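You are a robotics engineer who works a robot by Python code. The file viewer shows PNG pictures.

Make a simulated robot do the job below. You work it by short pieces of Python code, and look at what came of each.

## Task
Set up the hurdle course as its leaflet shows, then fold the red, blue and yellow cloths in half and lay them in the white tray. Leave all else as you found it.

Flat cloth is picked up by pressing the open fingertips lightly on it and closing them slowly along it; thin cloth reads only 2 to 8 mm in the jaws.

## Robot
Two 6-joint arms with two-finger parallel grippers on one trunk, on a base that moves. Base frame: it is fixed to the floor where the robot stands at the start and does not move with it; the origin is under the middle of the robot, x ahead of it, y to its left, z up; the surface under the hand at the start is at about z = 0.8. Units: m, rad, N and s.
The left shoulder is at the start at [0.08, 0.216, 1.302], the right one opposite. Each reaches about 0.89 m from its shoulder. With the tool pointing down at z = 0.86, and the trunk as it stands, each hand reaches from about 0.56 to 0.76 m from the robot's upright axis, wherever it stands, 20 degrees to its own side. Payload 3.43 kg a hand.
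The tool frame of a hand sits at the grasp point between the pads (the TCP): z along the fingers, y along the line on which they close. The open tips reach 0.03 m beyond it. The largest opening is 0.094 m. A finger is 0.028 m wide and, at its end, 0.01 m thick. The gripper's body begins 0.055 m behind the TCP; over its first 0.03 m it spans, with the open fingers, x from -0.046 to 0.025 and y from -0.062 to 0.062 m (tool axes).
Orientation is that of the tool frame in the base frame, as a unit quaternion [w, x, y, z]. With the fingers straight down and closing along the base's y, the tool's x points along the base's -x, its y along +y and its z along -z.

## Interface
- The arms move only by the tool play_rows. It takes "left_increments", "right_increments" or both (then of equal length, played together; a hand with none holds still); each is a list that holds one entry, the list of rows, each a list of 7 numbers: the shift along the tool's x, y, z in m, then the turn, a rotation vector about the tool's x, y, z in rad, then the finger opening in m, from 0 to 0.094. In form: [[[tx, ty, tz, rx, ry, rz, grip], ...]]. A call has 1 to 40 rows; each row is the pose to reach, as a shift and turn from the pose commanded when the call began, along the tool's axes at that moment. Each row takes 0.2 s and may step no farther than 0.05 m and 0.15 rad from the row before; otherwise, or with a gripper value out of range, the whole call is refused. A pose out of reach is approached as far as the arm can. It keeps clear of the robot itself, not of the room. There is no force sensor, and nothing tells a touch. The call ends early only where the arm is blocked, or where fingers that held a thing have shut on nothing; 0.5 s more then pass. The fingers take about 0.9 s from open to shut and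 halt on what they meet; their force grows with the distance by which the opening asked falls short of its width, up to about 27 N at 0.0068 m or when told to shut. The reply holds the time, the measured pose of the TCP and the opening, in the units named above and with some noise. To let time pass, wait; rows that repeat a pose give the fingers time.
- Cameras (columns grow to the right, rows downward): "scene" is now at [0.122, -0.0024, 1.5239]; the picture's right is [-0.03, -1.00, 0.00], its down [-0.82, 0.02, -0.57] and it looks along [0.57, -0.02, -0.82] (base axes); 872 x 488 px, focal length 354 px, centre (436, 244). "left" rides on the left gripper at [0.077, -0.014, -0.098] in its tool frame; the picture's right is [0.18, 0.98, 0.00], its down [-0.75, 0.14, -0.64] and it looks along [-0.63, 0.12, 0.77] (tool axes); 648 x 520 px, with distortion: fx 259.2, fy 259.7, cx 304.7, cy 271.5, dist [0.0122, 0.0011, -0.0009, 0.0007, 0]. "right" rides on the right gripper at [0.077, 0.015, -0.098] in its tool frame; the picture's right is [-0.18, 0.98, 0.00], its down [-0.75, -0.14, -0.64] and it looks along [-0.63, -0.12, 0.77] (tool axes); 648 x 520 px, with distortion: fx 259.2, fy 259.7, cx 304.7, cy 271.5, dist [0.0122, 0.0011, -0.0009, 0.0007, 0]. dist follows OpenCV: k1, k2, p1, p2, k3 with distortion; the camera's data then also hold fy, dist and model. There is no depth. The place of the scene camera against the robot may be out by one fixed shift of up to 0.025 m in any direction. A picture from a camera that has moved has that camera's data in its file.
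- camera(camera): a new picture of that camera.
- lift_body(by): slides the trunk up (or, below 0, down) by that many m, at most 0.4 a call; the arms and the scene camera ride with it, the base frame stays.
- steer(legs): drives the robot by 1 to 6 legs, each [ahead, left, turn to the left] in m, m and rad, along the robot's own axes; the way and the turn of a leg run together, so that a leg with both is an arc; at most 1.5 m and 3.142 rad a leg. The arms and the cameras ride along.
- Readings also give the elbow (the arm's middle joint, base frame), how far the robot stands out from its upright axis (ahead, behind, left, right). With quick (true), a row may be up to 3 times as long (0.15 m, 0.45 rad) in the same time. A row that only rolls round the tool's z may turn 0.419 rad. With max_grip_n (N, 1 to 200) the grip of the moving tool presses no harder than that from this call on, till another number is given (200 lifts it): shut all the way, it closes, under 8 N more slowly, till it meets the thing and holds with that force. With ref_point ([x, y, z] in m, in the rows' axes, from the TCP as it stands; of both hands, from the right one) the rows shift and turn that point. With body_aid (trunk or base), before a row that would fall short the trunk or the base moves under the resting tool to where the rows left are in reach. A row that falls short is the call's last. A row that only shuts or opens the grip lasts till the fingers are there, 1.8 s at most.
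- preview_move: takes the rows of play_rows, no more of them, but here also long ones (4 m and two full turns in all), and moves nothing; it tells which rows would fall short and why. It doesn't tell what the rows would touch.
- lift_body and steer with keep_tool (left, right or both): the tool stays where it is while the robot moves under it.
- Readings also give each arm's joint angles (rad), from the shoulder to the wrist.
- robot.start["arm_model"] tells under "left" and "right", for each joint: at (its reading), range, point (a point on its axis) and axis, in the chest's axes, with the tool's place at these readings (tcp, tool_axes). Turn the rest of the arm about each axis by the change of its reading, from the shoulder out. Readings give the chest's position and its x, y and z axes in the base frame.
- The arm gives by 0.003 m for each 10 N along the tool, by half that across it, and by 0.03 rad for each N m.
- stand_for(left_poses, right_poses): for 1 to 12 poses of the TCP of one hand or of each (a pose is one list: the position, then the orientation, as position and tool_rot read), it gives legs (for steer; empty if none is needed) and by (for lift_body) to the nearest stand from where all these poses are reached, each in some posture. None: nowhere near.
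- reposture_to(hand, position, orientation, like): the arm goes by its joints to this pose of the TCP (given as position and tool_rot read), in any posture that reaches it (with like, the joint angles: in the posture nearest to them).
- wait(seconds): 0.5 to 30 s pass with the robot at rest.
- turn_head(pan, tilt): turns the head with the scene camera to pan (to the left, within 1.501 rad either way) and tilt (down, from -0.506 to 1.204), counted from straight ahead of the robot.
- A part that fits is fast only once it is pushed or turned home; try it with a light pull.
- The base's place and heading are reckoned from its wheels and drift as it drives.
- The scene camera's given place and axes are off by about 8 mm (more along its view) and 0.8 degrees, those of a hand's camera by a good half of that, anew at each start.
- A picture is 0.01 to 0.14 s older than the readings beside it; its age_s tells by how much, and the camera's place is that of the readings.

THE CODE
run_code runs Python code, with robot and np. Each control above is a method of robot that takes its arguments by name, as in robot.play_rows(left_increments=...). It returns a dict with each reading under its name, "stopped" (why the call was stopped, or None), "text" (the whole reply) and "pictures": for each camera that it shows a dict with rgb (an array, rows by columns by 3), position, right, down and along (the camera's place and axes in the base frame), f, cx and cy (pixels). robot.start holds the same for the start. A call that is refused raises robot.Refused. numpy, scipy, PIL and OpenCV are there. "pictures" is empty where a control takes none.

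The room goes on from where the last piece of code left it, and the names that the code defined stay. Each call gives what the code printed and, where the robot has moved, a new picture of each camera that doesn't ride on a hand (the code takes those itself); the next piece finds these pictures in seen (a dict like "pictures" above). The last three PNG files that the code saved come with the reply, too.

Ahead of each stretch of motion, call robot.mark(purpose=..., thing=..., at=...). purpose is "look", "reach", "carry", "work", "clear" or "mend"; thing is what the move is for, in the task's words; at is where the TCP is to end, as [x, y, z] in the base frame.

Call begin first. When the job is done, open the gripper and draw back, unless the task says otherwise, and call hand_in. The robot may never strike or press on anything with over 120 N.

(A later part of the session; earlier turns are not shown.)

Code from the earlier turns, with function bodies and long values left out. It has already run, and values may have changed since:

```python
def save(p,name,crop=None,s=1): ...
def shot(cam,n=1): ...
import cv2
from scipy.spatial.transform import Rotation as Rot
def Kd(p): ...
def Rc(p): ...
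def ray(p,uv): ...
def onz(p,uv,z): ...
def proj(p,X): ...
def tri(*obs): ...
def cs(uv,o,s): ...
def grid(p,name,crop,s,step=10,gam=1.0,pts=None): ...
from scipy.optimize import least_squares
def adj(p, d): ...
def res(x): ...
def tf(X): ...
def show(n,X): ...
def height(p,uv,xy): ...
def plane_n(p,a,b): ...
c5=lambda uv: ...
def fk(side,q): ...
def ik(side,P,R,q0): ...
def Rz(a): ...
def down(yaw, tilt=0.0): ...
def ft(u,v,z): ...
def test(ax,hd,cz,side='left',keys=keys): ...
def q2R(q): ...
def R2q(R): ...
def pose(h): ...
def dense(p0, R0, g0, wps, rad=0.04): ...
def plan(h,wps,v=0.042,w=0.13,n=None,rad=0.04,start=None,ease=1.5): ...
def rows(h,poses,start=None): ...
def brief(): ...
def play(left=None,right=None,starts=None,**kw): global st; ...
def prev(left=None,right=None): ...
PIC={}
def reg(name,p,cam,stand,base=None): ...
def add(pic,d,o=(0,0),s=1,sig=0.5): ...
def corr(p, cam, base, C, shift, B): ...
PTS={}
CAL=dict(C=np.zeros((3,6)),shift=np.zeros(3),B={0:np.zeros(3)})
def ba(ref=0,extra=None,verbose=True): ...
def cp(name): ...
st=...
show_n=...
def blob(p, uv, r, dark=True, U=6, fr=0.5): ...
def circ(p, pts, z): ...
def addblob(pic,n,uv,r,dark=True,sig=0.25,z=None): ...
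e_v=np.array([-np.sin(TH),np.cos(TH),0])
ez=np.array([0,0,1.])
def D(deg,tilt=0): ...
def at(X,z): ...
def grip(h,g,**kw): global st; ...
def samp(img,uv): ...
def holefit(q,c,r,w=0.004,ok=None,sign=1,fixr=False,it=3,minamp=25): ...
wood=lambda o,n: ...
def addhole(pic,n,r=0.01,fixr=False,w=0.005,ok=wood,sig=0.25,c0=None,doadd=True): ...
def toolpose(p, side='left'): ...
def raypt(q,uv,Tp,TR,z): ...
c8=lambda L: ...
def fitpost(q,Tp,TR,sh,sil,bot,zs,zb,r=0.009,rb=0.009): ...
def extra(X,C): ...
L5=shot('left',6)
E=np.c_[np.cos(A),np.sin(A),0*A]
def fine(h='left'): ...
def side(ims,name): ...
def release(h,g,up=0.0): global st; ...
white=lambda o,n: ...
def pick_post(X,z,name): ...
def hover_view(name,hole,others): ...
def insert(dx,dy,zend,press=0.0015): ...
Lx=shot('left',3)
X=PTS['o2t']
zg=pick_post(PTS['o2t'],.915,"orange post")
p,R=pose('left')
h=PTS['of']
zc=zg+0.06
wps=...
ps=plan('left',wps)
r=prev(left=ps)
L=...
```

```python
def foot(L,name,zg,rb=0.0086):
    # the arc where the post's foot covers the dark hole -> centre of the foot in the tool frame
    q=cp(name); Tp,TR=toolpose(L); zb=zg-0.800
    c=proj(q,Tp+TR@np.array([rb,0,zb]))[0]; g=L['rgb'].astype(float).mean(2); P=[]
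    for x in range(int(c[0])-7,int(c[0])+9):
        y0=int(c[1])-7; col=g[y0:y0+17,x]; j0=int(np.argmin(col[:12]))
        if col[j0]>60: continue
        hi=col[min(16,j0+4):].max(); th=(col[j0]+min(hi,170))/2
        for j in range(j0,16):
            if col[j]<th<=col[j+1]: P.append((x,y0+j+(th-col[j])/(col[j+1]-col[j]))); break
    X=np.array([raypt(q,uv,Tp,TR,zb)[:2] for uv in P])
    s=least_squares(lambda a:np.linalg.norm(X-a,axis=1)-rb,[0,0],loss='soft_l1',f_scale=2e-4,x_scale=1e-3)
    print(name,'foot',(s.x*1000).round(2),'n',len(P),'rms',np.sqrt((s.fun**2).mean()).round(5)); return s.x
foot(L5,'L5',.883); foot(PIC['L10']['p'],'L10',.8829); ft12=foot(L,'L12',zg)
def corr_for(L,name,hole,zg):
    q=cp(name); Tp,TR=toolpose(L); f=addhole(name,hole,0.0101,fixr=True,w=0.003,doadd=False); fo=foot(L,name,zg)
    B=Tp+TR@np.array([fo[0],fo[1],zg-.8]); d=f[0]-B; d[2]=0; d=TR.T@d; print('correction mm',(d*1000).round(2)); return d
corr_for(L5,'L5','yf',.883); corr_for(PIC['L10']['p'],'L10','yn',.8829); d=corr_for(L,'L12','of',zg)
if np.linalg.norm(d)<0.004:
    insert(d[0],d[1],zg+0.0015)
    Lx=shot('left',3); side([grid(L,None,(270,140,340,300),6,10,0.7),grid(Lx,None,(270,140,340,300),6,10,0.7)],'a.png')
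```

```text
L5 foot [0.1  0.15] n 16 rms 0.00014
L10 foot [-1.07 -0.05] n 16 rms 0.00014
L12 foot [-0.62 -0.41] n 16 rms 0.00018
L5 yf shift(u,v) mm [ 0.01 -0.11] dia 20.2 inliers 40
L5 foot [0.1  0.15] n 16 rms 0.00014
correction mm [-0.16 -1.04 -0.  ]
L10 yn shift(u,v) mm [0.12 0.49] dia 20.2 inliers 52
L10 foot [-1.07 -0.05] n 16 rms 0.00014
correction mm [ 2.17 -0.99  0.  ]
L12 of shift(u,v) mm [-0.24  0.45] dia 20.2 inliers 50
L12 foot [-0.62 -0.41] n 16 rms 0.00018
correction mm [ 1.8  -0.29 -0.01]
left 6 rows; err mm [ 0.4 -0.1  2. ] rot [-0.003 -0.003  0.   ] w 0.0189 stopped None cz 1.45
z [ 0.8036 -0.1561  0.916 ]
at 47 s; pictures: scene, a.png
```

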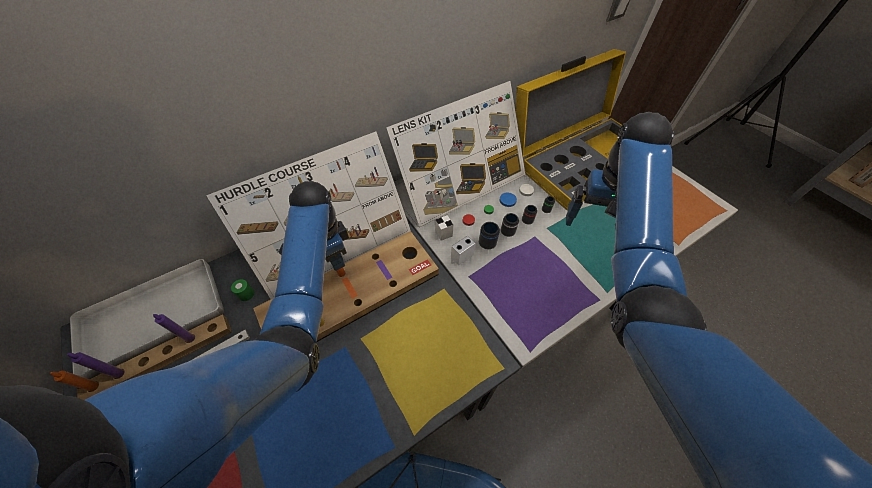

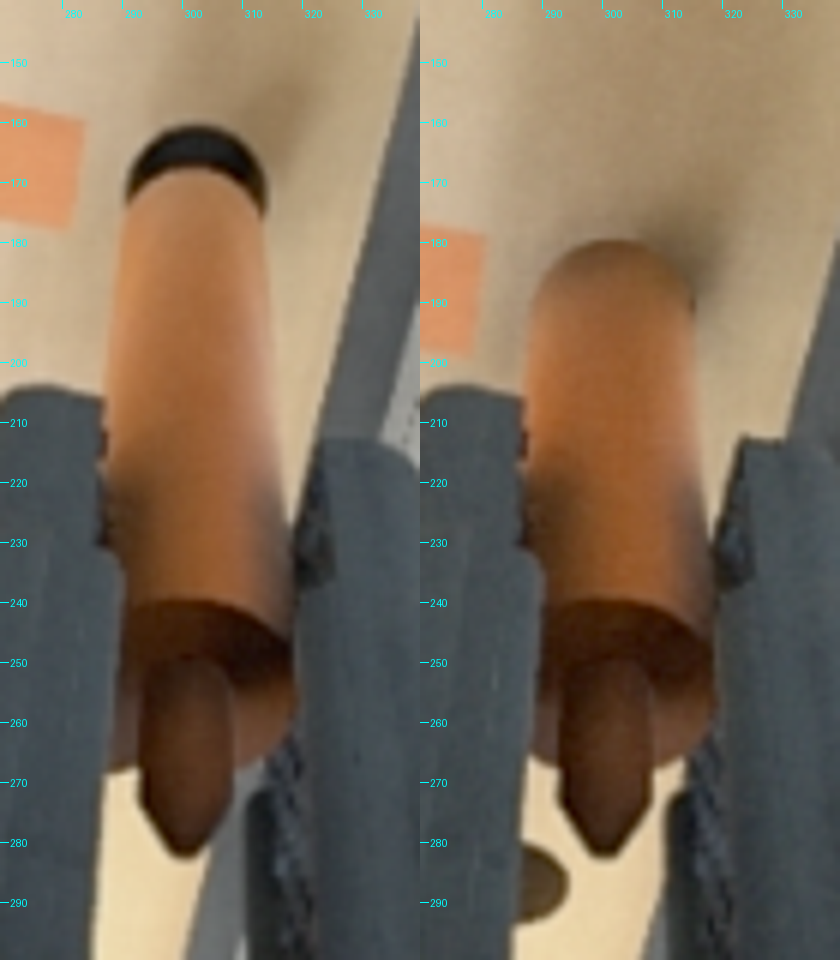

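```python
def go_post(X,name,zlift,zh,pic,zg,via=None):
    p,R=pose('left')
    robot.mark(purpose="clear",thing="post just set",at=at(p,zlift).tolist())
    release('left',0.044)
    p,R=pose('left')
    robot.mark(purpose="reach",thing=name,at=at(X,zg).tolist())
    ps=plan('left',[(at(p,zlift),None,None,0.02)]+(via or [])+[(at(X,1.005),D(-90),None,0.02),(at(X,zh),None,None)])
    r=prev(left=ps)
    if 'fall short' not in r['text']:
        play(left=ps)
        L=shot('left',5); reg(pic,L,'left',2)
        grid(L,'a.png',(150,0,500,330),3.5,20,0.8,proj(cp(pic),[PTS[n] for n in show_n]+[X]))
X=PTS['p1t']+0.05*e_v; X[2]=PTS['o2t'][2]; print(X,PTS['o1t'])
go_post(X,"second orange post",1.0,0.972,'L13',.915,via=[(ft(.77,-.1,1.005),None,None,0.05)])
```

```text
[0.7117 0.4112 0.9303] [0.7108 0.4104 0.9303]
release 0.044 None moved mm [-0.3  0.6 -1.9]
every row is in reach
left 18 rows; err mm [2.5 0.3 0.6] rot [ 0.    -0.003  0.001] w 0.044 stopped None cz 1.4499
at 52 s; pictures: scene, a.png
```

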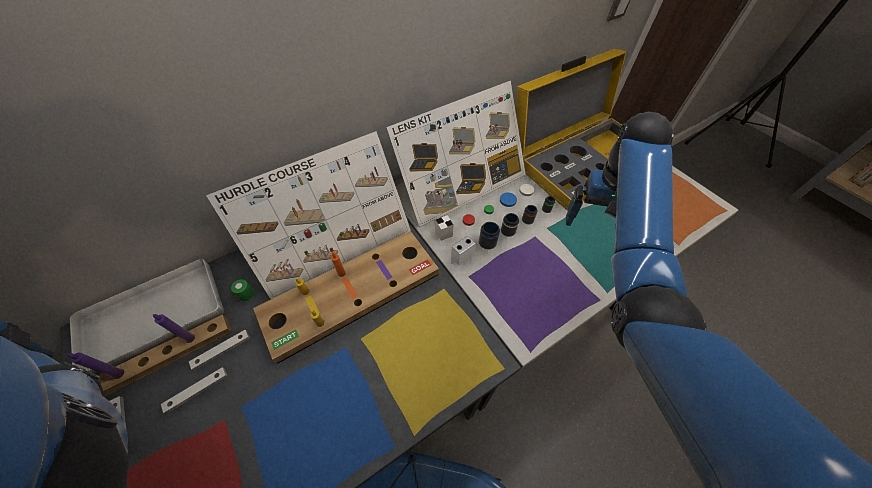

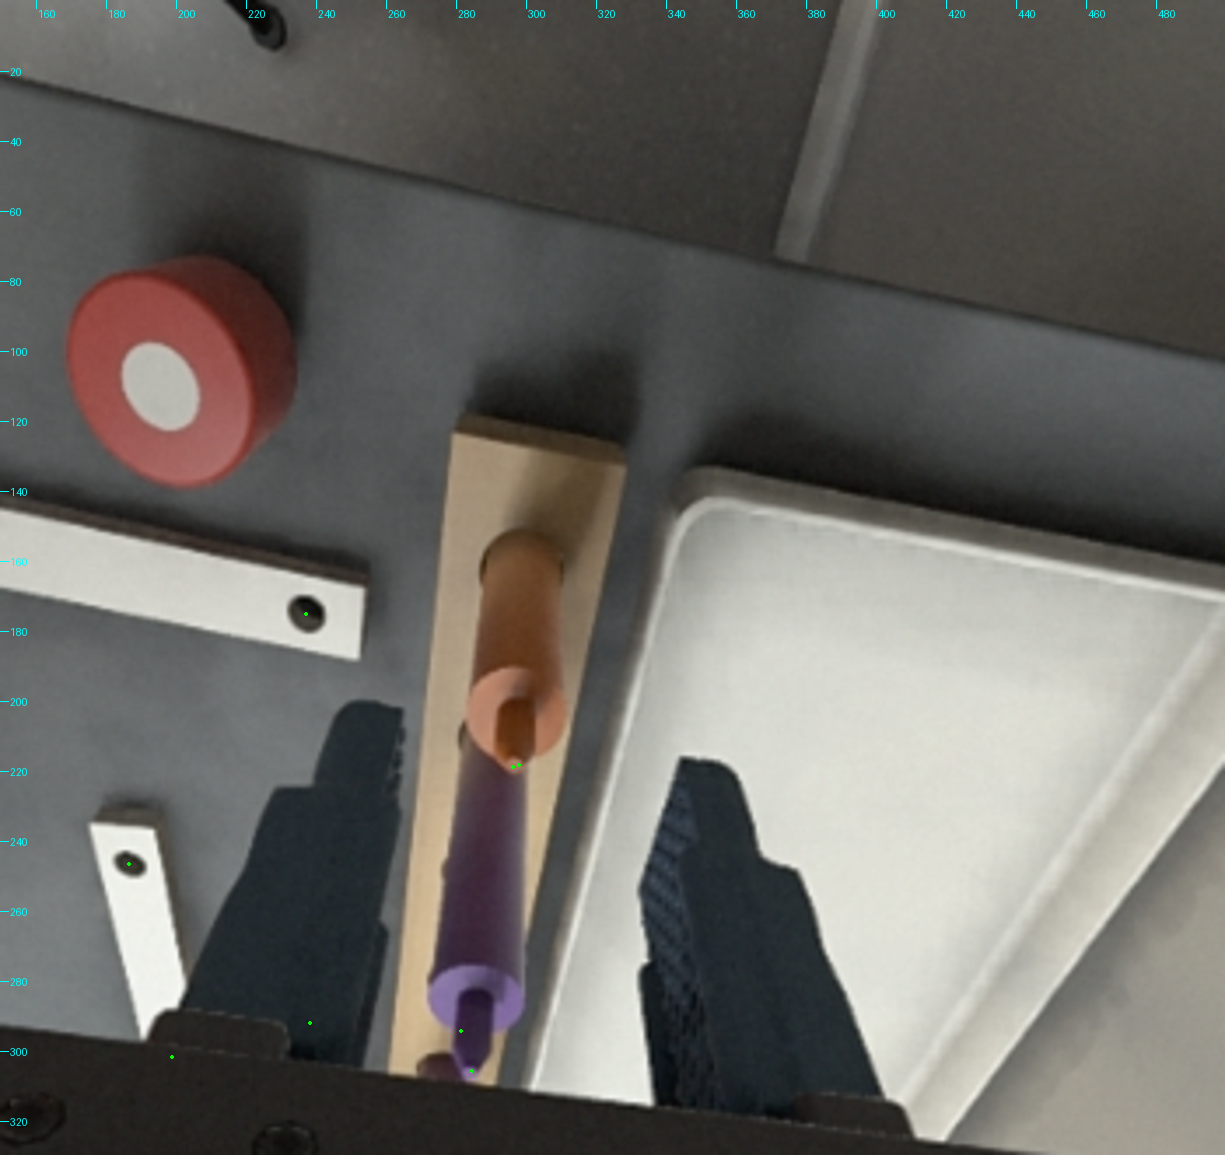

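```python
add('L13',dict(o1t=(514,766),p1t=(471,1072)),(150,0),3.5,0.4)
addblob('L13','red',cs((161,386),(150,0),3.5),18,False)
for n in('b1a','b2a'): addhole('L13',n,0.0055,w=0.003,ok=white)
ba(ref=2,extra=extra,verbose=False); print(CAL['C'][2])
for n in ['o1t','p1t','on','red']: show(n,PTS[n])
zg=pick_post(PTS['o1t'],.915,"second orange post")
p,R=pose('left'); h=PTS['on']
robot.mark(purpose="carry",thing="second orange post",at=at(h,zg+.002).tolist())
zc=zg+0.06
wps=[(at(p,zc),None,None,0.02),(ft(.705,.235,zc),D(-90),None,0.04),(ft(.702,-.28,zc),None,None,0.04),(at(h,zc),None,None,0.015),(at(h,zg+0.040),None,None)]
ps=plan('left',wps); r=prev(left=ps)
if 'fall short' not in r['text'] and st['left_width']>0.012:
    play(left=ps)
    L,Tp,TR,q=hover_view('L14','on',['pf'])
    d=corr_for(L,'L14','on',zg)
    grid(L,'a.png',(270,140,340,300),6,10,0.7,proj(q,PTS['on']+0.01*E)); save(L,'b.png')
```

```text
L13 red uv [195.5 110.3] moved [-0.1  0.4] dia mm 15.9 rms 0.05
L13 b1a shift(u,v) mm [-0.01  0.03] dia 10.83 inliers 85
L13 b2a shift(u,v) mm [0.16 0.08] dia 10.86 inliers 79
[ 0.002   0.0036 -0.0082 -0.0036  0.0007  0.002 ]
o1t [0.7108 0.4101 0.9312]  table frame [0.781  0.2518 0.9312]
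p1t [0.7219 0.3616 0.961 ]  table frame [0.7817 0.2021 0.961 ]
on [ 0.706  -0.1789  0.8342]  table frame [ 0.6527 -0.3231  0.8342]
red [0.6216 0.4224 0.8486]  table frame [0.6964 0.2825 0.8486]
left 4 rows; err mm [-0.3 -0.1 -0.1] rot [ 0.    -0.003 -0.007] w 0.044 stopped None cz 1.4499
grip left 0.0189 None moved mm [-0.3  0.3 -0.7]
every row is in reach
left 19 rows; err mm [ 1.4 -0.1  0.8] rot [-0.003 -0.     0.001] w 0.0189 stopped None cz 1.4499
L14 pf shift(u,v) mm [0.1  0.08] dia 20.21 inliers 81
L14 on shift(u,v) mm [ 0.07 -0.02] dia 20.2 inliers 49
hole in tool: map [  0.75  -1.66 120.6 ] seen [  0.73  -1.59 120.6 ] tool z [ 0.0033 -0.0022 -1.    ]
L14 on shift(u,v) mm [ 0.07 -0.02] dia 20.2 inliers 49
L14 foot [-0.63 -0.21] n 16 rms 0.0002
correction mm [ 1.34 -1.36 -0.01]
at 60 s; pictures: scene, a.png, b.png
```

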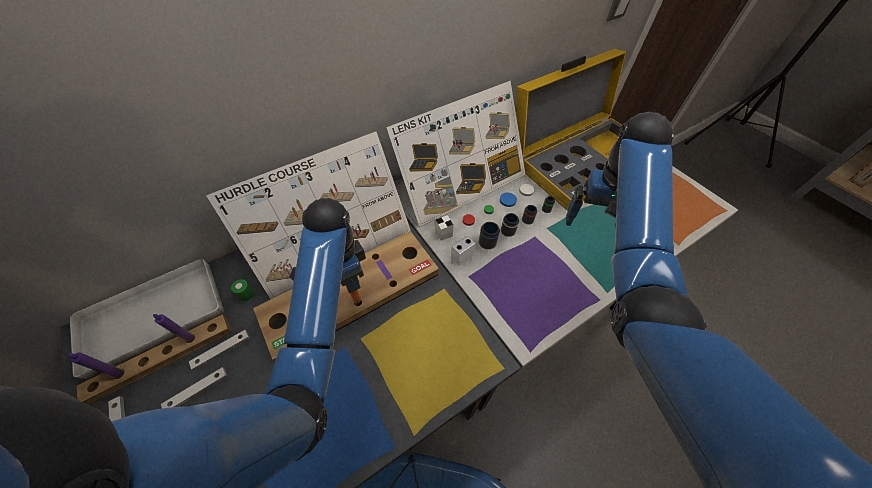

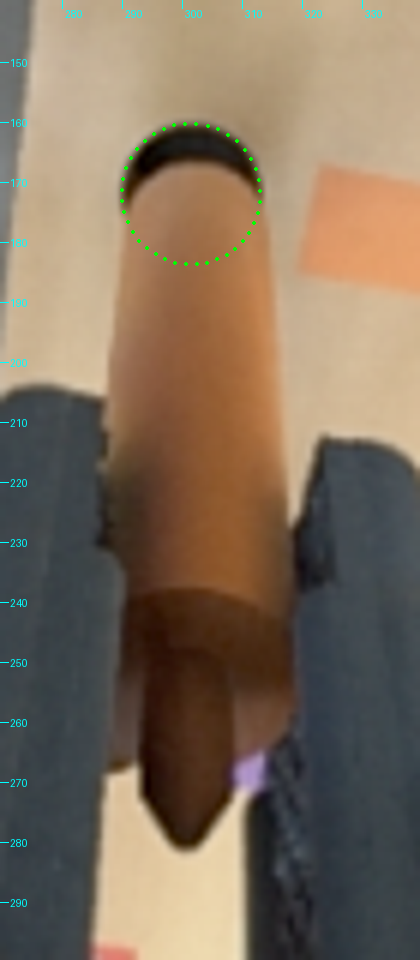

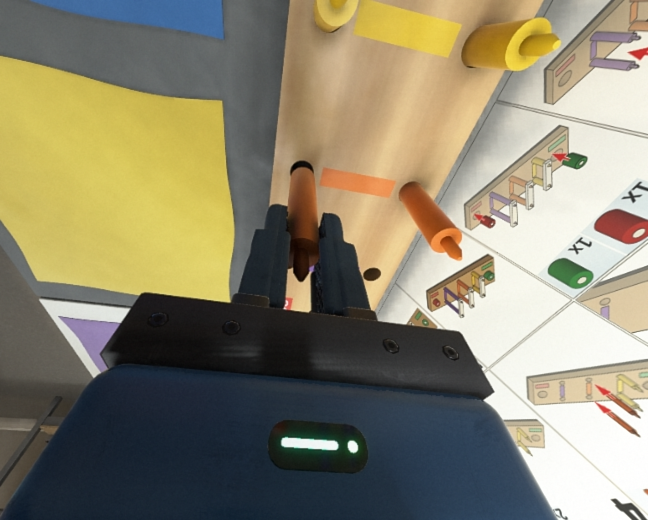

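```python
insert(d[0],d[1],zg+0.0015)
Lx=shot('left',3); side([grid(L,None,(270,140,340,300),6,10,0.7),grid(Lx,None,(270,140,340,300),6,10,0.7)],'b.png')
def slipped(La,Lb):
    a=La['rgb'][236:290,290:312].astype(float); b=Lb['rgb'][236:290,290:312].astype(float)
    ga=cv2.cvtColor(La['rgb'],cv2.COLOR_RGB2GRAY)[228:262,293:312].astype(np.float32); gb=cv2.cvtColor(Lb['rgb'],cv2.COLOR_RGB2GRAY)[220:270,293:312].astype(np.float32)
    m=cv2.matchTemplate(gb,ga,cv2.TM_CCOEFF_NORMED)[:,0]; print('slip px',np.argmax(m)-8,m.max().round(2)); return abs(np.argmax(m)-8)>2 or m.max()<0.7
if abs(pose('left')[0][2]-zg-0.002)<0.002 and not slipped(L,Lx):
    go_post(PTS['p2t'],"purple post",0.985,1.0,'L15',.935,via=[(ft(.745,-.1,1.005),None,None,0.06)])
```

```text
left 6 rows; err mm [ 0.  -0.8  2. ] rot [-0.002 -0.006  0.   ] w 0.0189 stopped None cz 1.45
z [ 0.7058 -0.1788  0.9162]
slip px 0 0.99
release 0.044 None moved mm [-0.2  1.4 -2.8]
every row is in reach
left 13 rows; err mm [-1.5 -0.4  1.5] rot [0.    0.    0.001] w 0.044 stopped None cz 1.4499
at 65 s; pictures: scene, b.png, a.png
```

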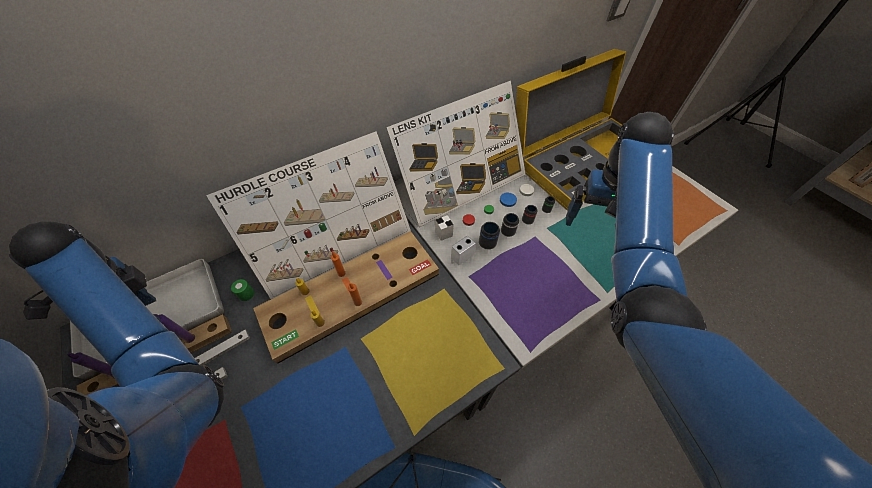

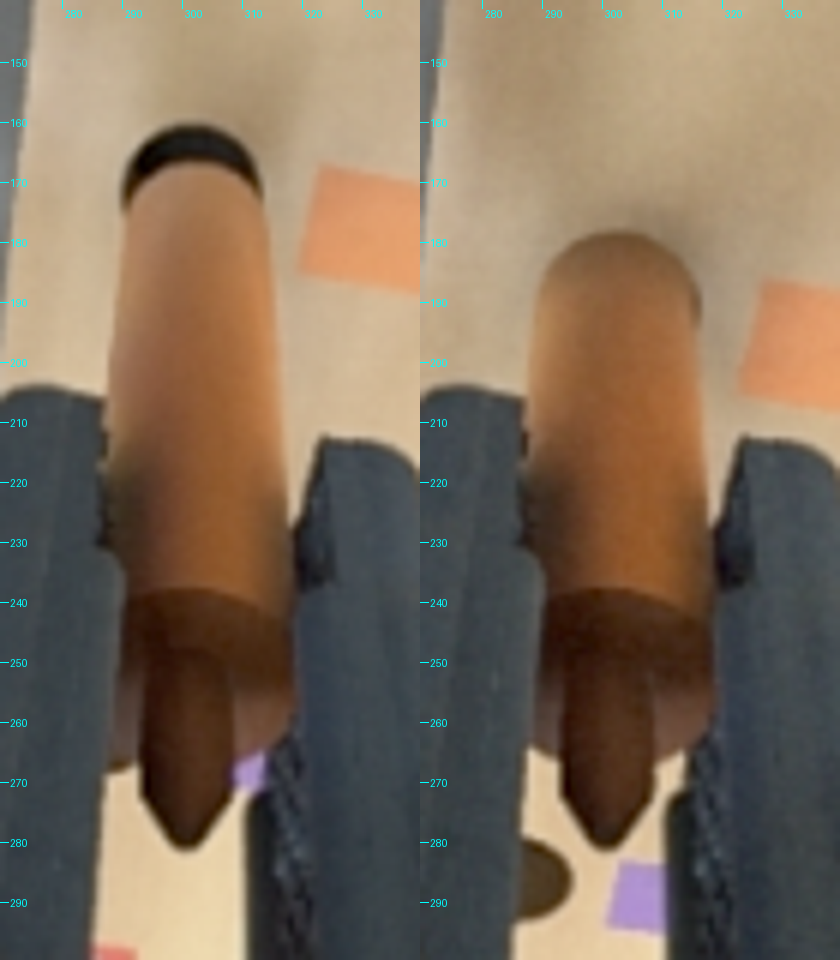

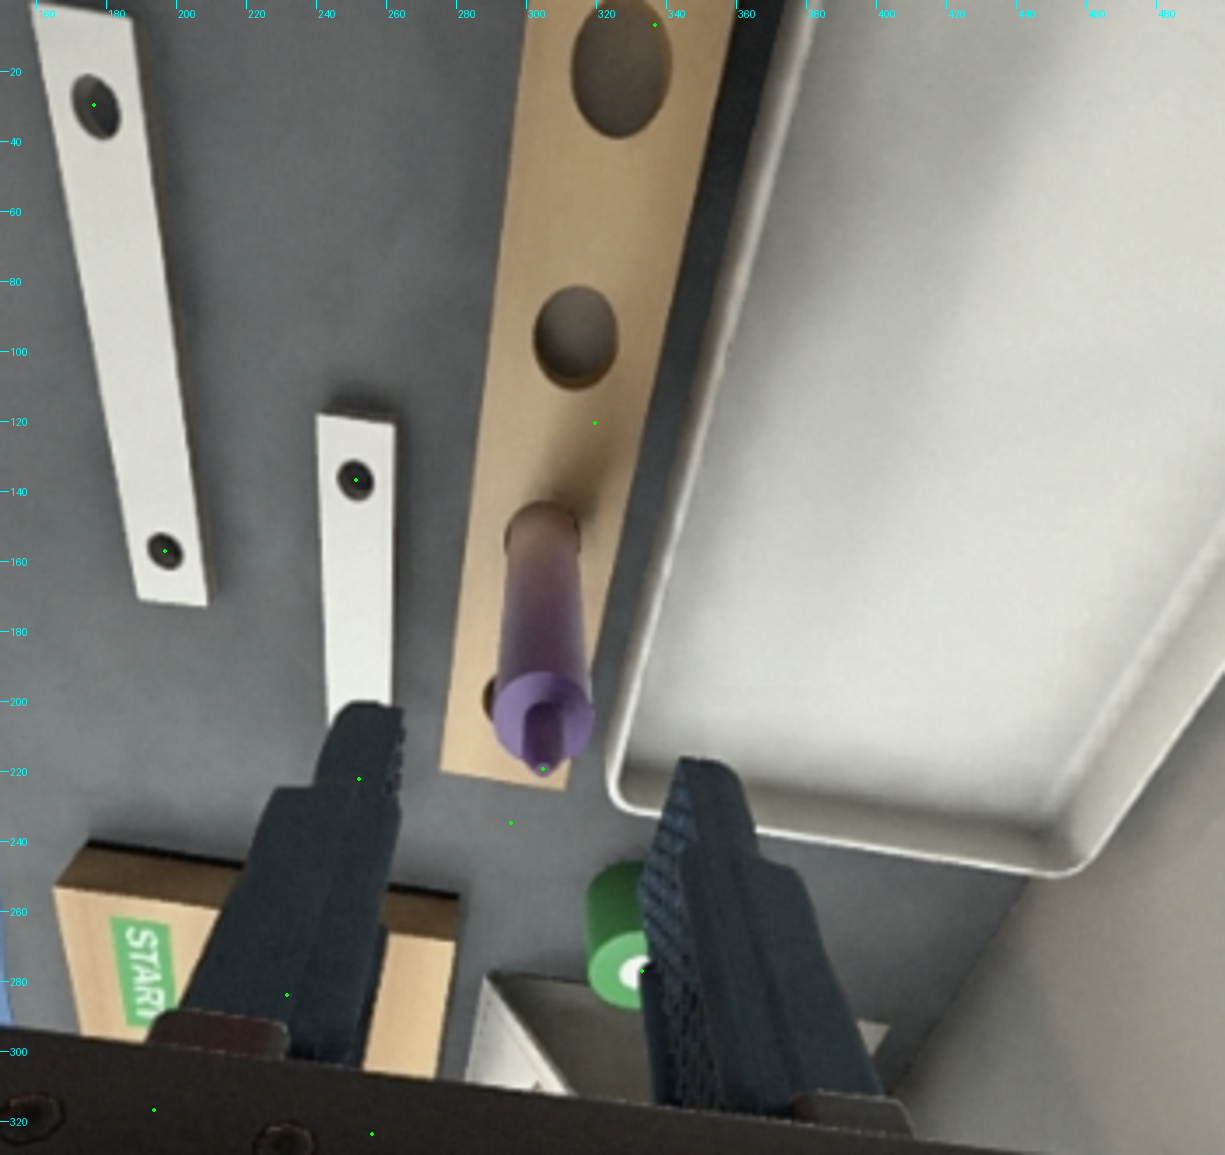

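```python
add('L15',dict(p2t=(543,769)),(150,0),3.5,0.4)
for n in('b3a','b2a','b2b'): addhole('L15',n,0.0055,w=0.003,ok=white)
zg=pick_post(PTS['p2t'],.935,"purple post")
p,R=pose('left'); h=PTS['pf']
robot.mark(purpose="carry",thing="purple post",at=at(h,zg+.002).tolist())
zc=zg+0.055
wps=[(at(p,zc),None,None,0.02),(ft(.705,-.17,zc),D(-90),None,0.05),(ft(.703,-.375,zc),None,None,0.04),(at(h,zc),None,None,0.015),(at(h,zg+0.040),None,None)]
ps=plan('left',wps); r=prev(left=ps)
if 'fall short' not in r['text'] and st['left_width']>0.012:
    play(left=ps)
    L,Tp,TR,q=hover_view('L16','pf',['pn'])
    grid(L,'a.png',(270,130,340,300),6,10,0.7,proj(q,PTS['pf']+0.01*E)); save(L,'b.png')
    addhole('L16','goal',0.021,w=0.008)
    d=corr_for(L,'L16','pf',zg)
```

```text
L15 b3a shift(u,v) mm [-0.17 -0.14] dia 10.88 inliers 87
L15 b2a shift(u,v) mm [ 0.3  -0.28] dia 11.08 inliers 89
L15 b2b shift(u,v) mm [ 0.04 -0.22] dia 10.77 inliers 86
left 4 rows; err mm [ 0.7 -0.7 -0.5] rot [0.003 0.    0.001] w 0.044 stopped None cz 1.4499
grip left 0.019 None moved mm [0.1 0.5 0.5]
every row is in reach
left 15 rows; err mm [-0.  -0.7 -0.7] rot [0.003 0.    0.001] w 0.019 stopped None cz 1.4498
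L16 pn shift(u,v) mm [ 0.37 -0.08] dia 20.4 inliers 90
L16 pf shift(u,v) mm [0.33 0.09] dia 20.2 inliers 49
hole in tool: map [  0.28  -0.18 140.02] seen [  0.37   0.15 140.02] tool z [ 0.0015  0.0027 -1.    ]
L16 goal shift(u,v) mm [0.51 0.51] dia 41.94 inliers 48
L16 pf shift(u,v) mm [0.33 0.09] dia 20.2 inliers 49
L16 foot [-0.58 -0.63] n 16 rms 0.00026
correction mm [0.96 0.8  0.  ]
at 71 s; pictures: scene, a.png, b.png
```

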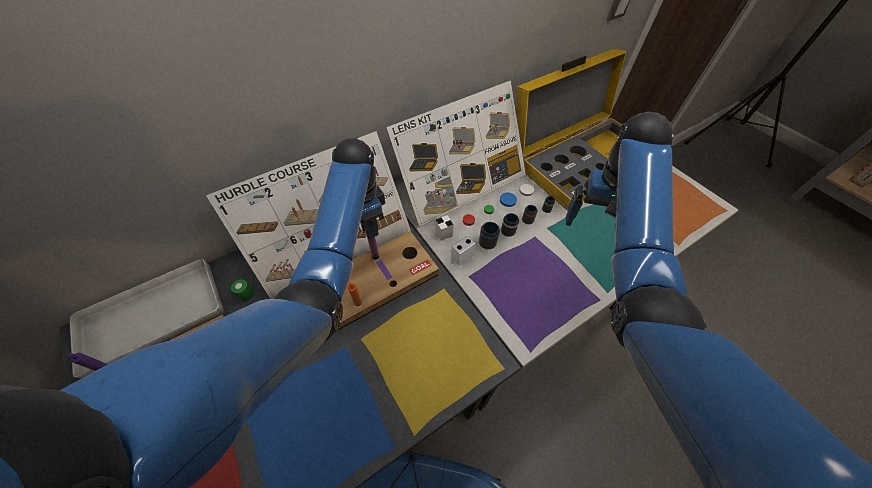

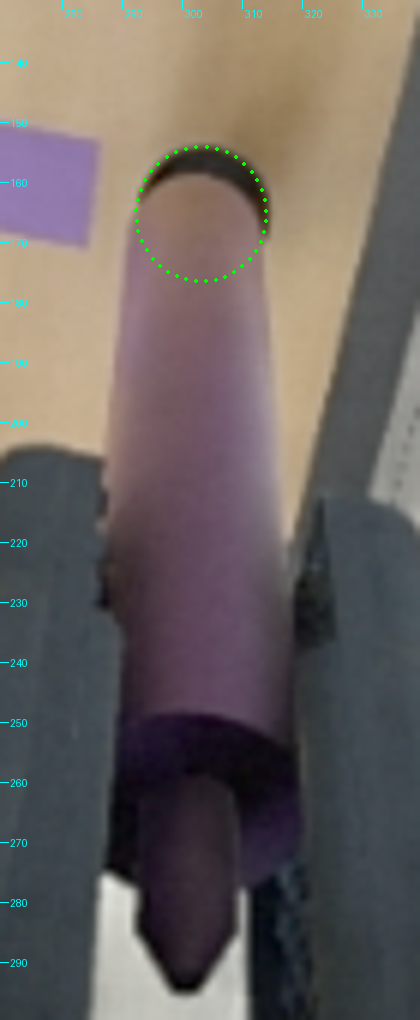

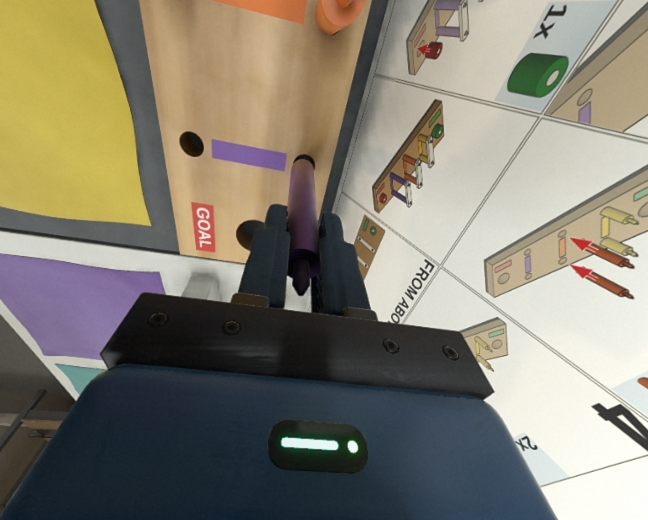

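```python
insert(d[0],d[1],zg+0.0015)
Lx=shot('left',3); side([grid(L,None,(270,140,340,300),6,10,0.7),grid(Lx,None,(270,140,340,300),6,10,0.7)],'b.png')
if abs(pose('left')[0][2]-zg-0.002)<0.002 and not slipped(L,Lx):
    go_post(PTS['p1t'],"second purple post",1.012,1.0,'L17',.935,via=[(ft(.77,-.1,1.007),None,None,0.06)])
```

```text
left 6 rows; err mm [-0.2 -0.1  2. ] rot [ 0.001 -0.006 -0.   ] w 0.019 stopped None cz 1.4499
z [ 0.8254 -0.255   0.937 ]
slip px 0 1.0
release 0.0441 None moved mm [ 0.3 -0.2 -2.4]
every row is in reach
left 19 rows; err mm [ 1.2  1.1 -1.7] rot [-0.005 -0.003 -0.   ] w 0.0441 stopped None cz 1.4499
at 78 s; pictures: scene, b.png, a.png
```

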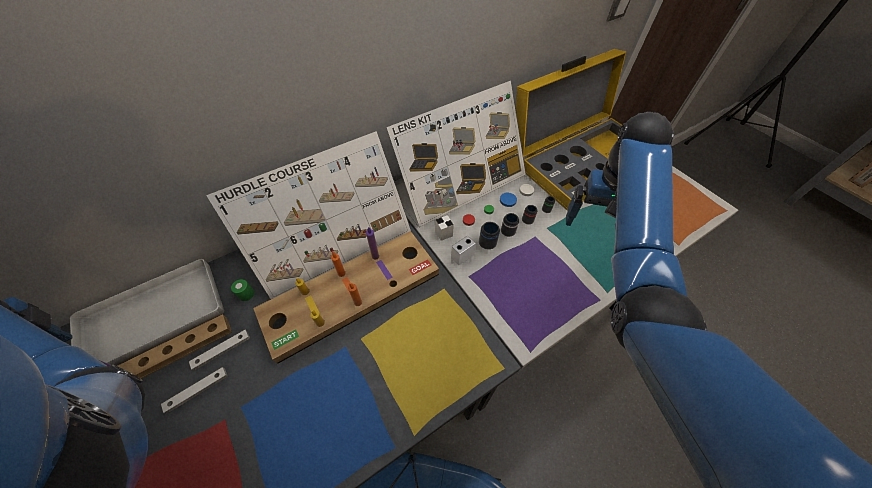

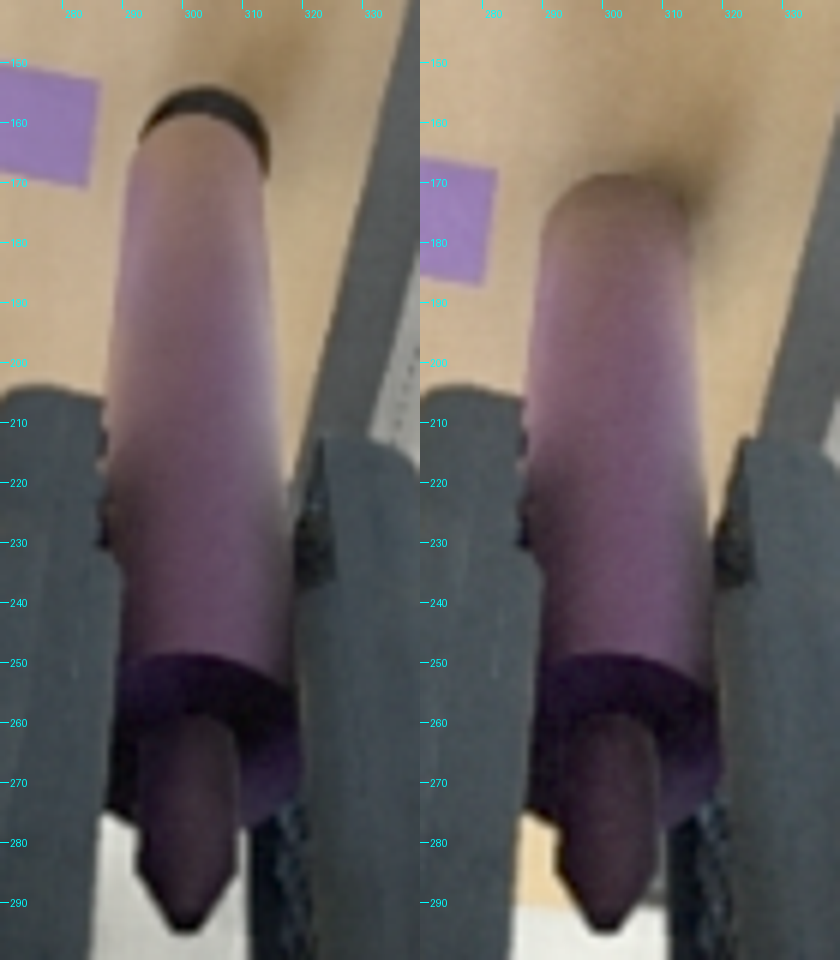

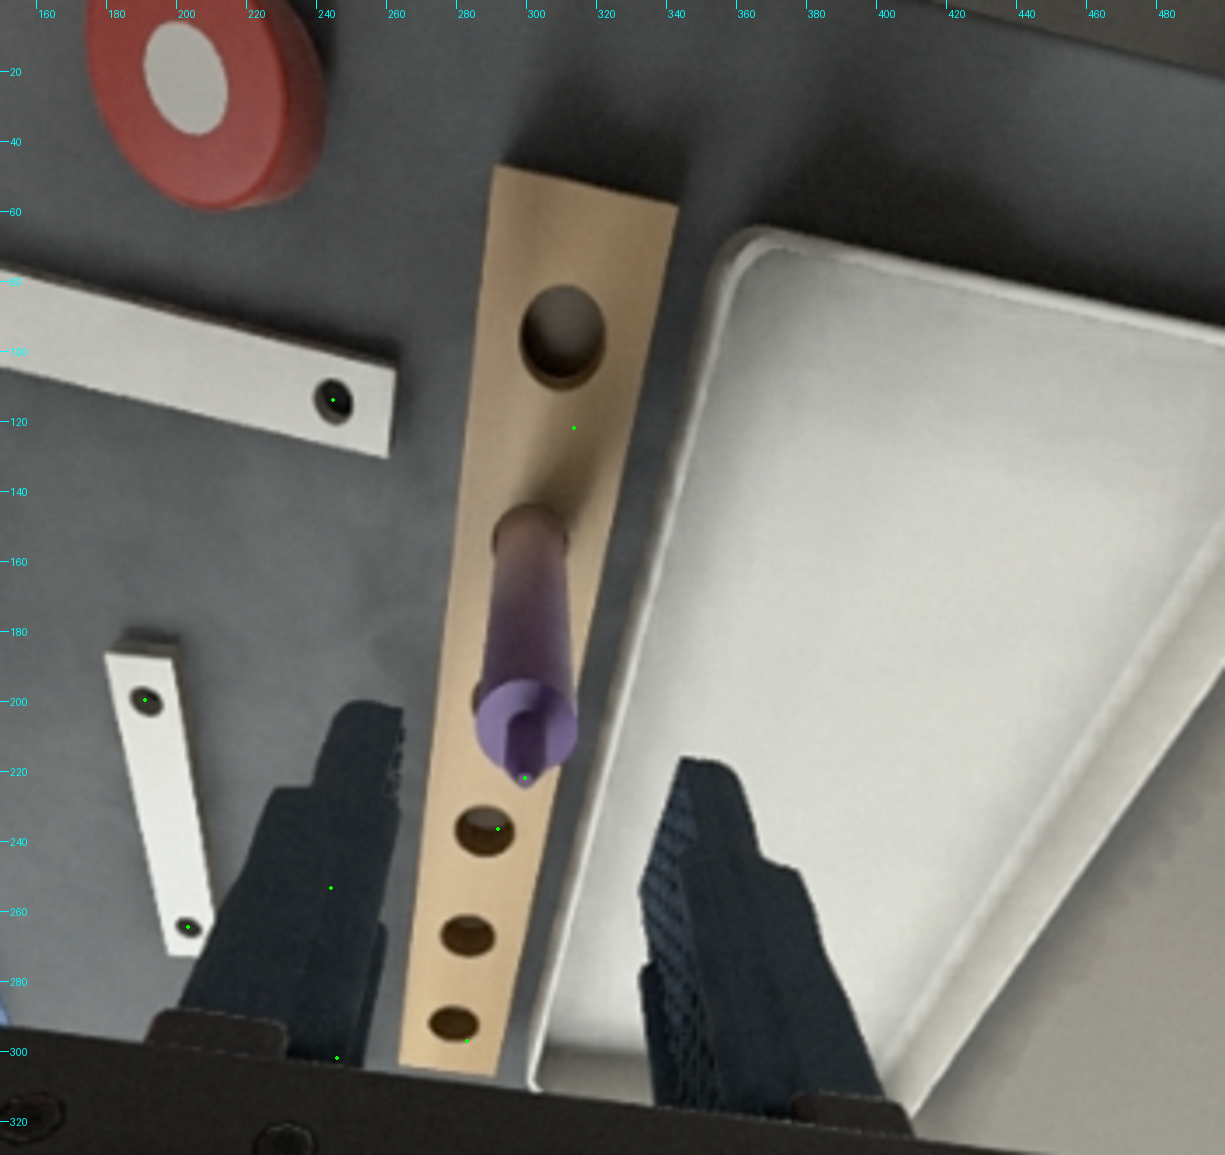

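```python
add('L17',dict(p1t=(525,780)),(150,0),3.5,0.4)
addblob('L17','red',cs((186,77),(150,0),3.5),22,False)
for n in('b1a','b2a','b2b'): addhole('L17',n,0.0055,w=0.003,ok=white)
zg=pick_post(PTS['p1t'],.935,"second purple post")
p,R=pose('left'); h=PTS['pn']
robot.mark(purpose="carry",thing="second purple post",at=at(h,zg+.002).tolist())
zc=zg+0.055
wps=[(at(p,zc),None,None,0.02),(ft(.705,-.17,zc),D(-90),None,0.05),(ft(.703,-.375,zc),None,None,0.04),(at(h,zc),None,None,0.015),(at(h,zg+0.040),None,None)]
ps=plan('left',wps); r=prev(left=ps)
if 'fall short' not in r['text'] and st['left_width']>0.012:
    play(left=ps)
    L,Tp,TR,q=hover_view('L18','pn',['goal'])
    grid(L,'a.png',(270,130,340,300),6,10,0.7,proj(q,PTS['pn']+0.01*E)); save(L,'b.png')
    d=corr_for(L,'L18','pn',zg)
```

```text
L17 red uv [202.8  22.4] moved [-0.   0.7] dia mm 16.0 rms 0.06
L17 b1a shift(u,v) mm [-0.01 -0.4 ] dia 10.98 inliers 87
L17 b2a shift(u,v) mm [ 0.37 -0.39] dia 10.69 inliers 83
L17 b2b shift(u,v) mm [-0.05 -0.2 ] dia 10.39 inliers 73
left 4 rows; err mm [-0.1  0.3 -0.3] rot [-0.002  0.007  0.001] w 0.0441 stopped None cz 1.4499
grip left 0.019 None moved mm [-0.4  0.3  0.4]
every row is in reach
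left 19 rows; err mm [-1.6 -0.5 -0.7] rot [ 0.    -0.003  0.001] w 0.019 stopped None cz 1.4499
L18 goal shift(u,v) mm [0.25 0.31] dia 42.35 inliers 30
L18 pn shift(u,v) mm [ 0.54 -0.12] dia 20.2 inliers 52
hole in tool: map [  0.16   0.95 140.08] seen [  0.04   1.49 140.08] tool z [ 0.0051  0.0009 -1.    ]
L18 pn shift(u,v) mm [ 0.54 -0.12] dia 20.2 inliers 52
L18 foot [-1.67 -0.23] n 16 rms 0.00025
correction mm [1.7  1.75 0.01]
at 85 s; pictures: scene, a.png, b.png
```

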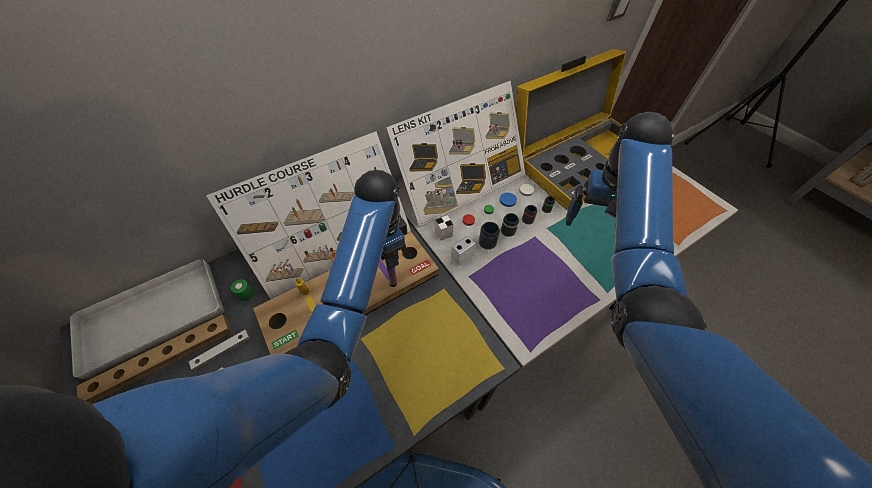

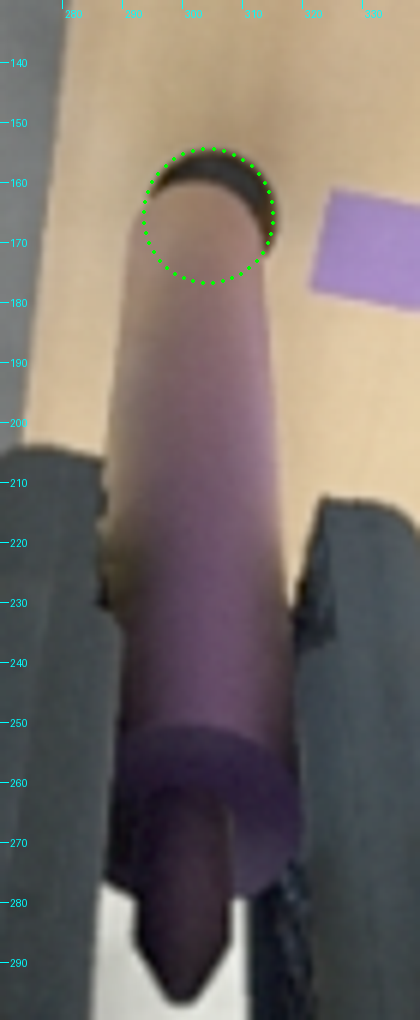

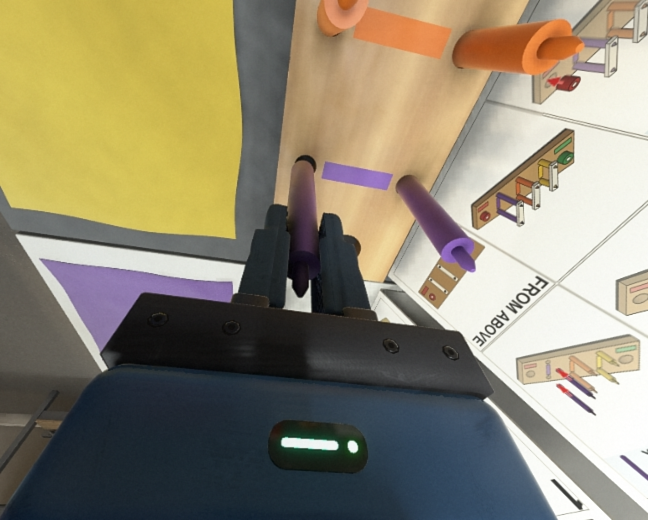

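```python
insert(d[0]-0.0003,d[1],zg+0.0015)
Lx=shot('left',3); side([grid(L,None,(270,140,340,300),6,10,0.7),grid(Lx,None,(270,140,340,300),6,10,0.7)],'b.png'); slipped(L,Lx)
ba(ref=2,extra=extra,verbose=False); print(CAL['C'][2])
for n in ['yn','yf','on','of','pn','pf','start','goal','b1a','b1b','b2a','b2b','b3a','b3b','red','green','yc','bc']: show(n,PTS[n])
c35=lambda uv:cs(uv,(150,0),3.5)
X,r_=tri((cp('L13'),c35((453,432))),(cp('L17'),c35((494,165)))); show('rack corner',X); zr=X[2]
show('rack corner2',tri((cp('L15'),c35((441,770))),(cp('L9'),c35((429,711))),(cp('L11'),c35((414,934))))[0])
for nm,a,b in [('b3 width',(246,185),(357,199))]:
    A_=onz(cp('L9'),c35(a),PTS['b3a'][2]);B_=onz(cp('L9'),c35(b),PTS['b3a'][2]); print(nm,np.linalg.norm(A_-B_),tf(A_),tf(B_))
show('rack foot',height(cp('L13'),c35((464,414)),X[:2]))
grid(PIC['L13']['p'],'a.png',(200,105,340,200),9,10,0.6)
```

```text
left 6 rows; err mm [-0.3 -0.2  2. ] rot [ 0.001 -0.006 -0.   ] w 0.019 stopped None cz 1.4499
z [ 0.7268 -0.2756  0.9371]
slip px 0 0.99
[ 0.0019  0.0038 -0.0083 -0.0028  0.001   0.0016]
yn [ 0.6846 -0.0814  0.8343]  table frame [ 0.6523 -0.2233  0.8343]
yf [ 0.7823 -0.0598  0.8343]  table frame [ 0.7523 -0.2226  0.8343]
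on [ 0.706  -0.1789  0.8343]  table frame [ 0.6527 -0.3231  0.8343]
of [ 0.8037 -0.1575  0.8343]  table frame [ 0.7528 -0.3226  0.8343]
pn [ 0.7275 -0.2766  0.8343]  table frame [ 0.6532 -0.4231  0.8343]
pf [ 0.8251 -0.2551  0.8343]  table frame [ 0.7532 -0.4226  0.8343]
start [0.7251 0.0146 0.8344]  table frame [ 0.712  -0.1379  0.8344]
goal [ 0.8044 -0.3468  0.8343]  table frame [ 0.7138 -0.5078  0.8343]
b1a [0.6584 0.3708 0.8121]  table frame [0.7216 0.2244 0.8121]
b1b [0.5602 0.3523 0.812 ]  table frame [0.6217 0.2269 0.812 ]
b2a [0.6212 0.2593 0.8121]  table frame [0.6618 0.1231 0.8121]
b2b [0.6497 0.1635 0.8121]  table frame [0.6695 0.0235 0.8121]
b3a [0.6988 0.2058 0.8121]  table frame [0.7264 0.0546 0.8121]
b3b [0.7263 0.1097 0.8121]  table frame [ 0.7332 -0.0452  0.8121]
red [0.6216 0.4221 0.8482]  table frame [0.6963 0.2822 0.8482]
green [0.8477 0.0933 0.8481]  table frame [ 0.8484 -0.0867  0.8481]
yc [ 0.6266 -0.1611  0.8019]  table frame [ 0.5788 -0.289   0.8019]
bc [ 0.6201 -0.1231  0.8019]  table frame [ 0.5805 -0.2505  0.8019]
rack corner [0.6827 0.434  0.8235]  table frame [0.7586 0.281  0.8235]
rack corner2 [0.7514 0.1332 0.8274]  table frame [ 0.7626 -0.0274  0.8274]
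b3 width 0.02191095015925041 [0.7149 0.0697 0.8121] [0.7367 0.0717 0.8121]
rack foot [0.6838 0.434  0.7986]  table frame [0.7596 0.2808 0.7986]
at 87 s; pictures: scene, b.png, a.png
```

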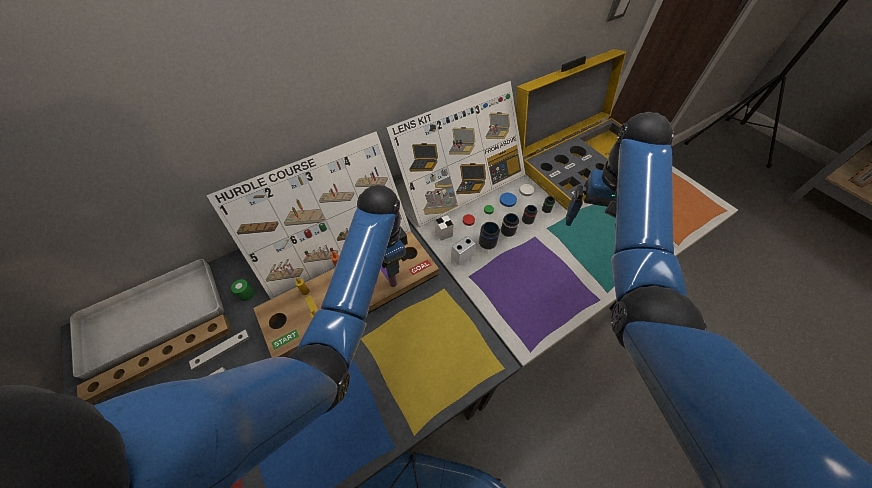

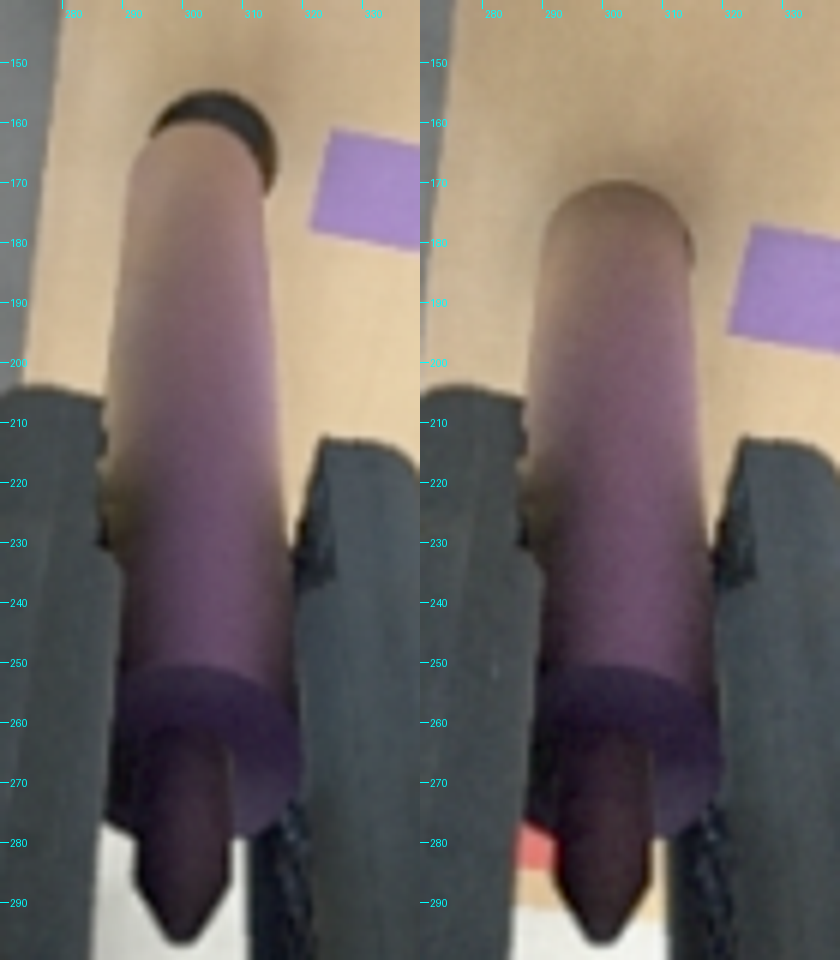

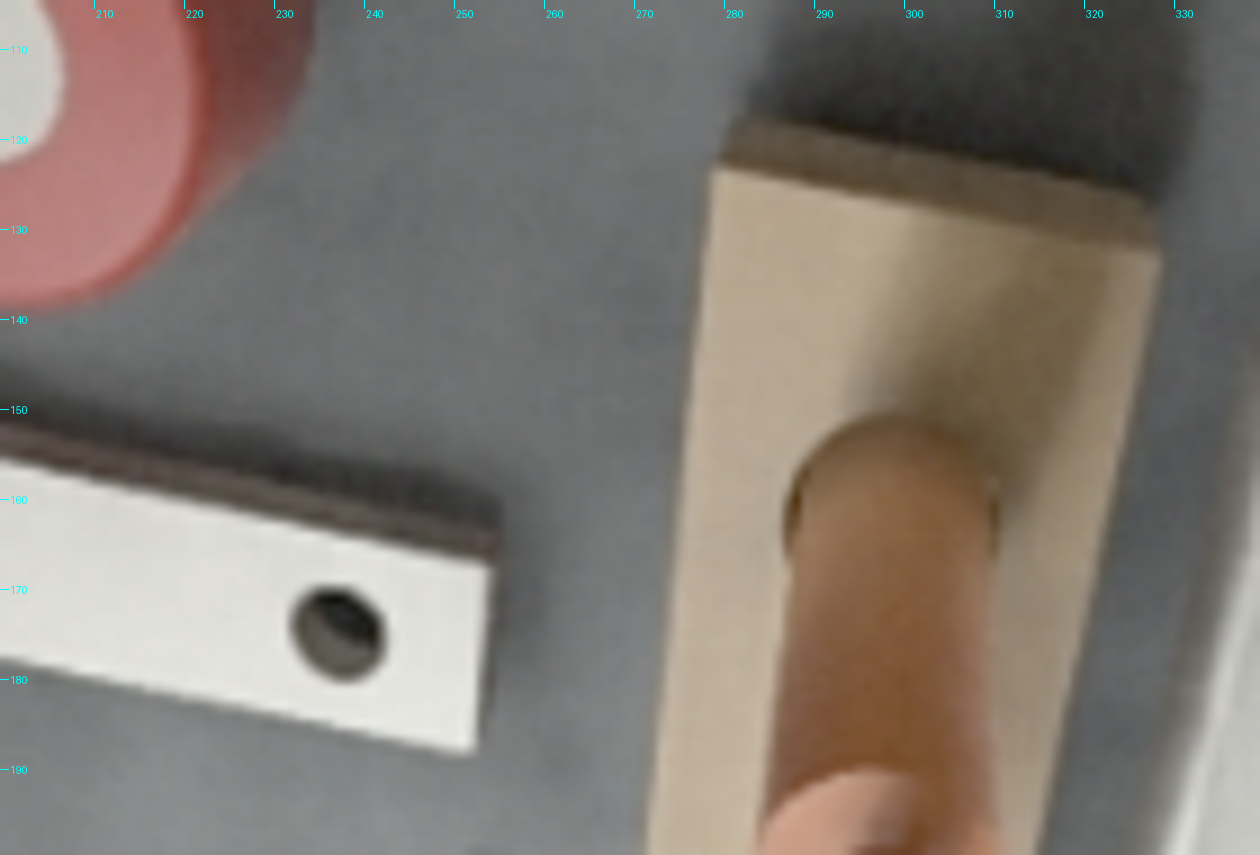

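```python
q=cp('L13'); T_=onz(q,cs((492,565),(200,105),9),0.8121); print('bar foot',height(q,cs((501,527),(200,105),9),T_[:2]))
def bar_pose(a,b):
    # a: the hole on the camera's side
    d=PTS[b]-PTS[a]; return (PTS[a]+PTS[b])/2, down(np.arctan2(d[1],d[0]))
Cb,Rb=bar_pose('b3a','b3b')
p,R=pose('left')
robot.mark(purpose="clear",thing="second purple post",at=at(p,1.005).tolist())
release('left',0.044)
p,R=pose('left')
robot.mark(purpose="reach",thing="bar",at=at(Cb,.834).tolist())
ps=plan('left',[(at(p,1.008),None,None,0.008),(ft(.685,-.30,0.995),None,None,0.05),(ft(.715,-.17,.965),None,None,0.05),(at(Cb,.90),Rb,0.030,0.02),(at(Cb,.868),None,None)])
r=prev(left=ps)
if 'fall short' not in r['text']:
    play(left=ps)
    L=shot('left',5); reg('L19',L,'left',2)
    grid(L,'a.png',(150,0,500,330),3.5,20,0.8,proj(cp('L19'),[PTS[n] for n in show_n]))
    for n in('b3a','b3b','b2b'): addhole('L19',n,0.0055,w=0.003,ok=white)
```

```text
bar foot [0.6716 0.3852 0.8004]
release 0.0441 None moved mm [-0.5  0.1 -3. ]
every row is in reach
left 15 rows; err mm [-1.2 -0.5  0.4] rot [ 0.003 -0.002  0.005] w 0.0291 stopped None cz 1.4499
L19 b3a shift(u,v) mm [0.21 0.05] dia 11.09 inliers 50
L19 b3b shift(u,v) mm [0.14 0.22] dia 10.84 inliers 90
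L19 b2b shift(u,v) mm [0.17 0.05] dia 11.12 inliers 90
at 91 s; pictures: scene, a.png
```

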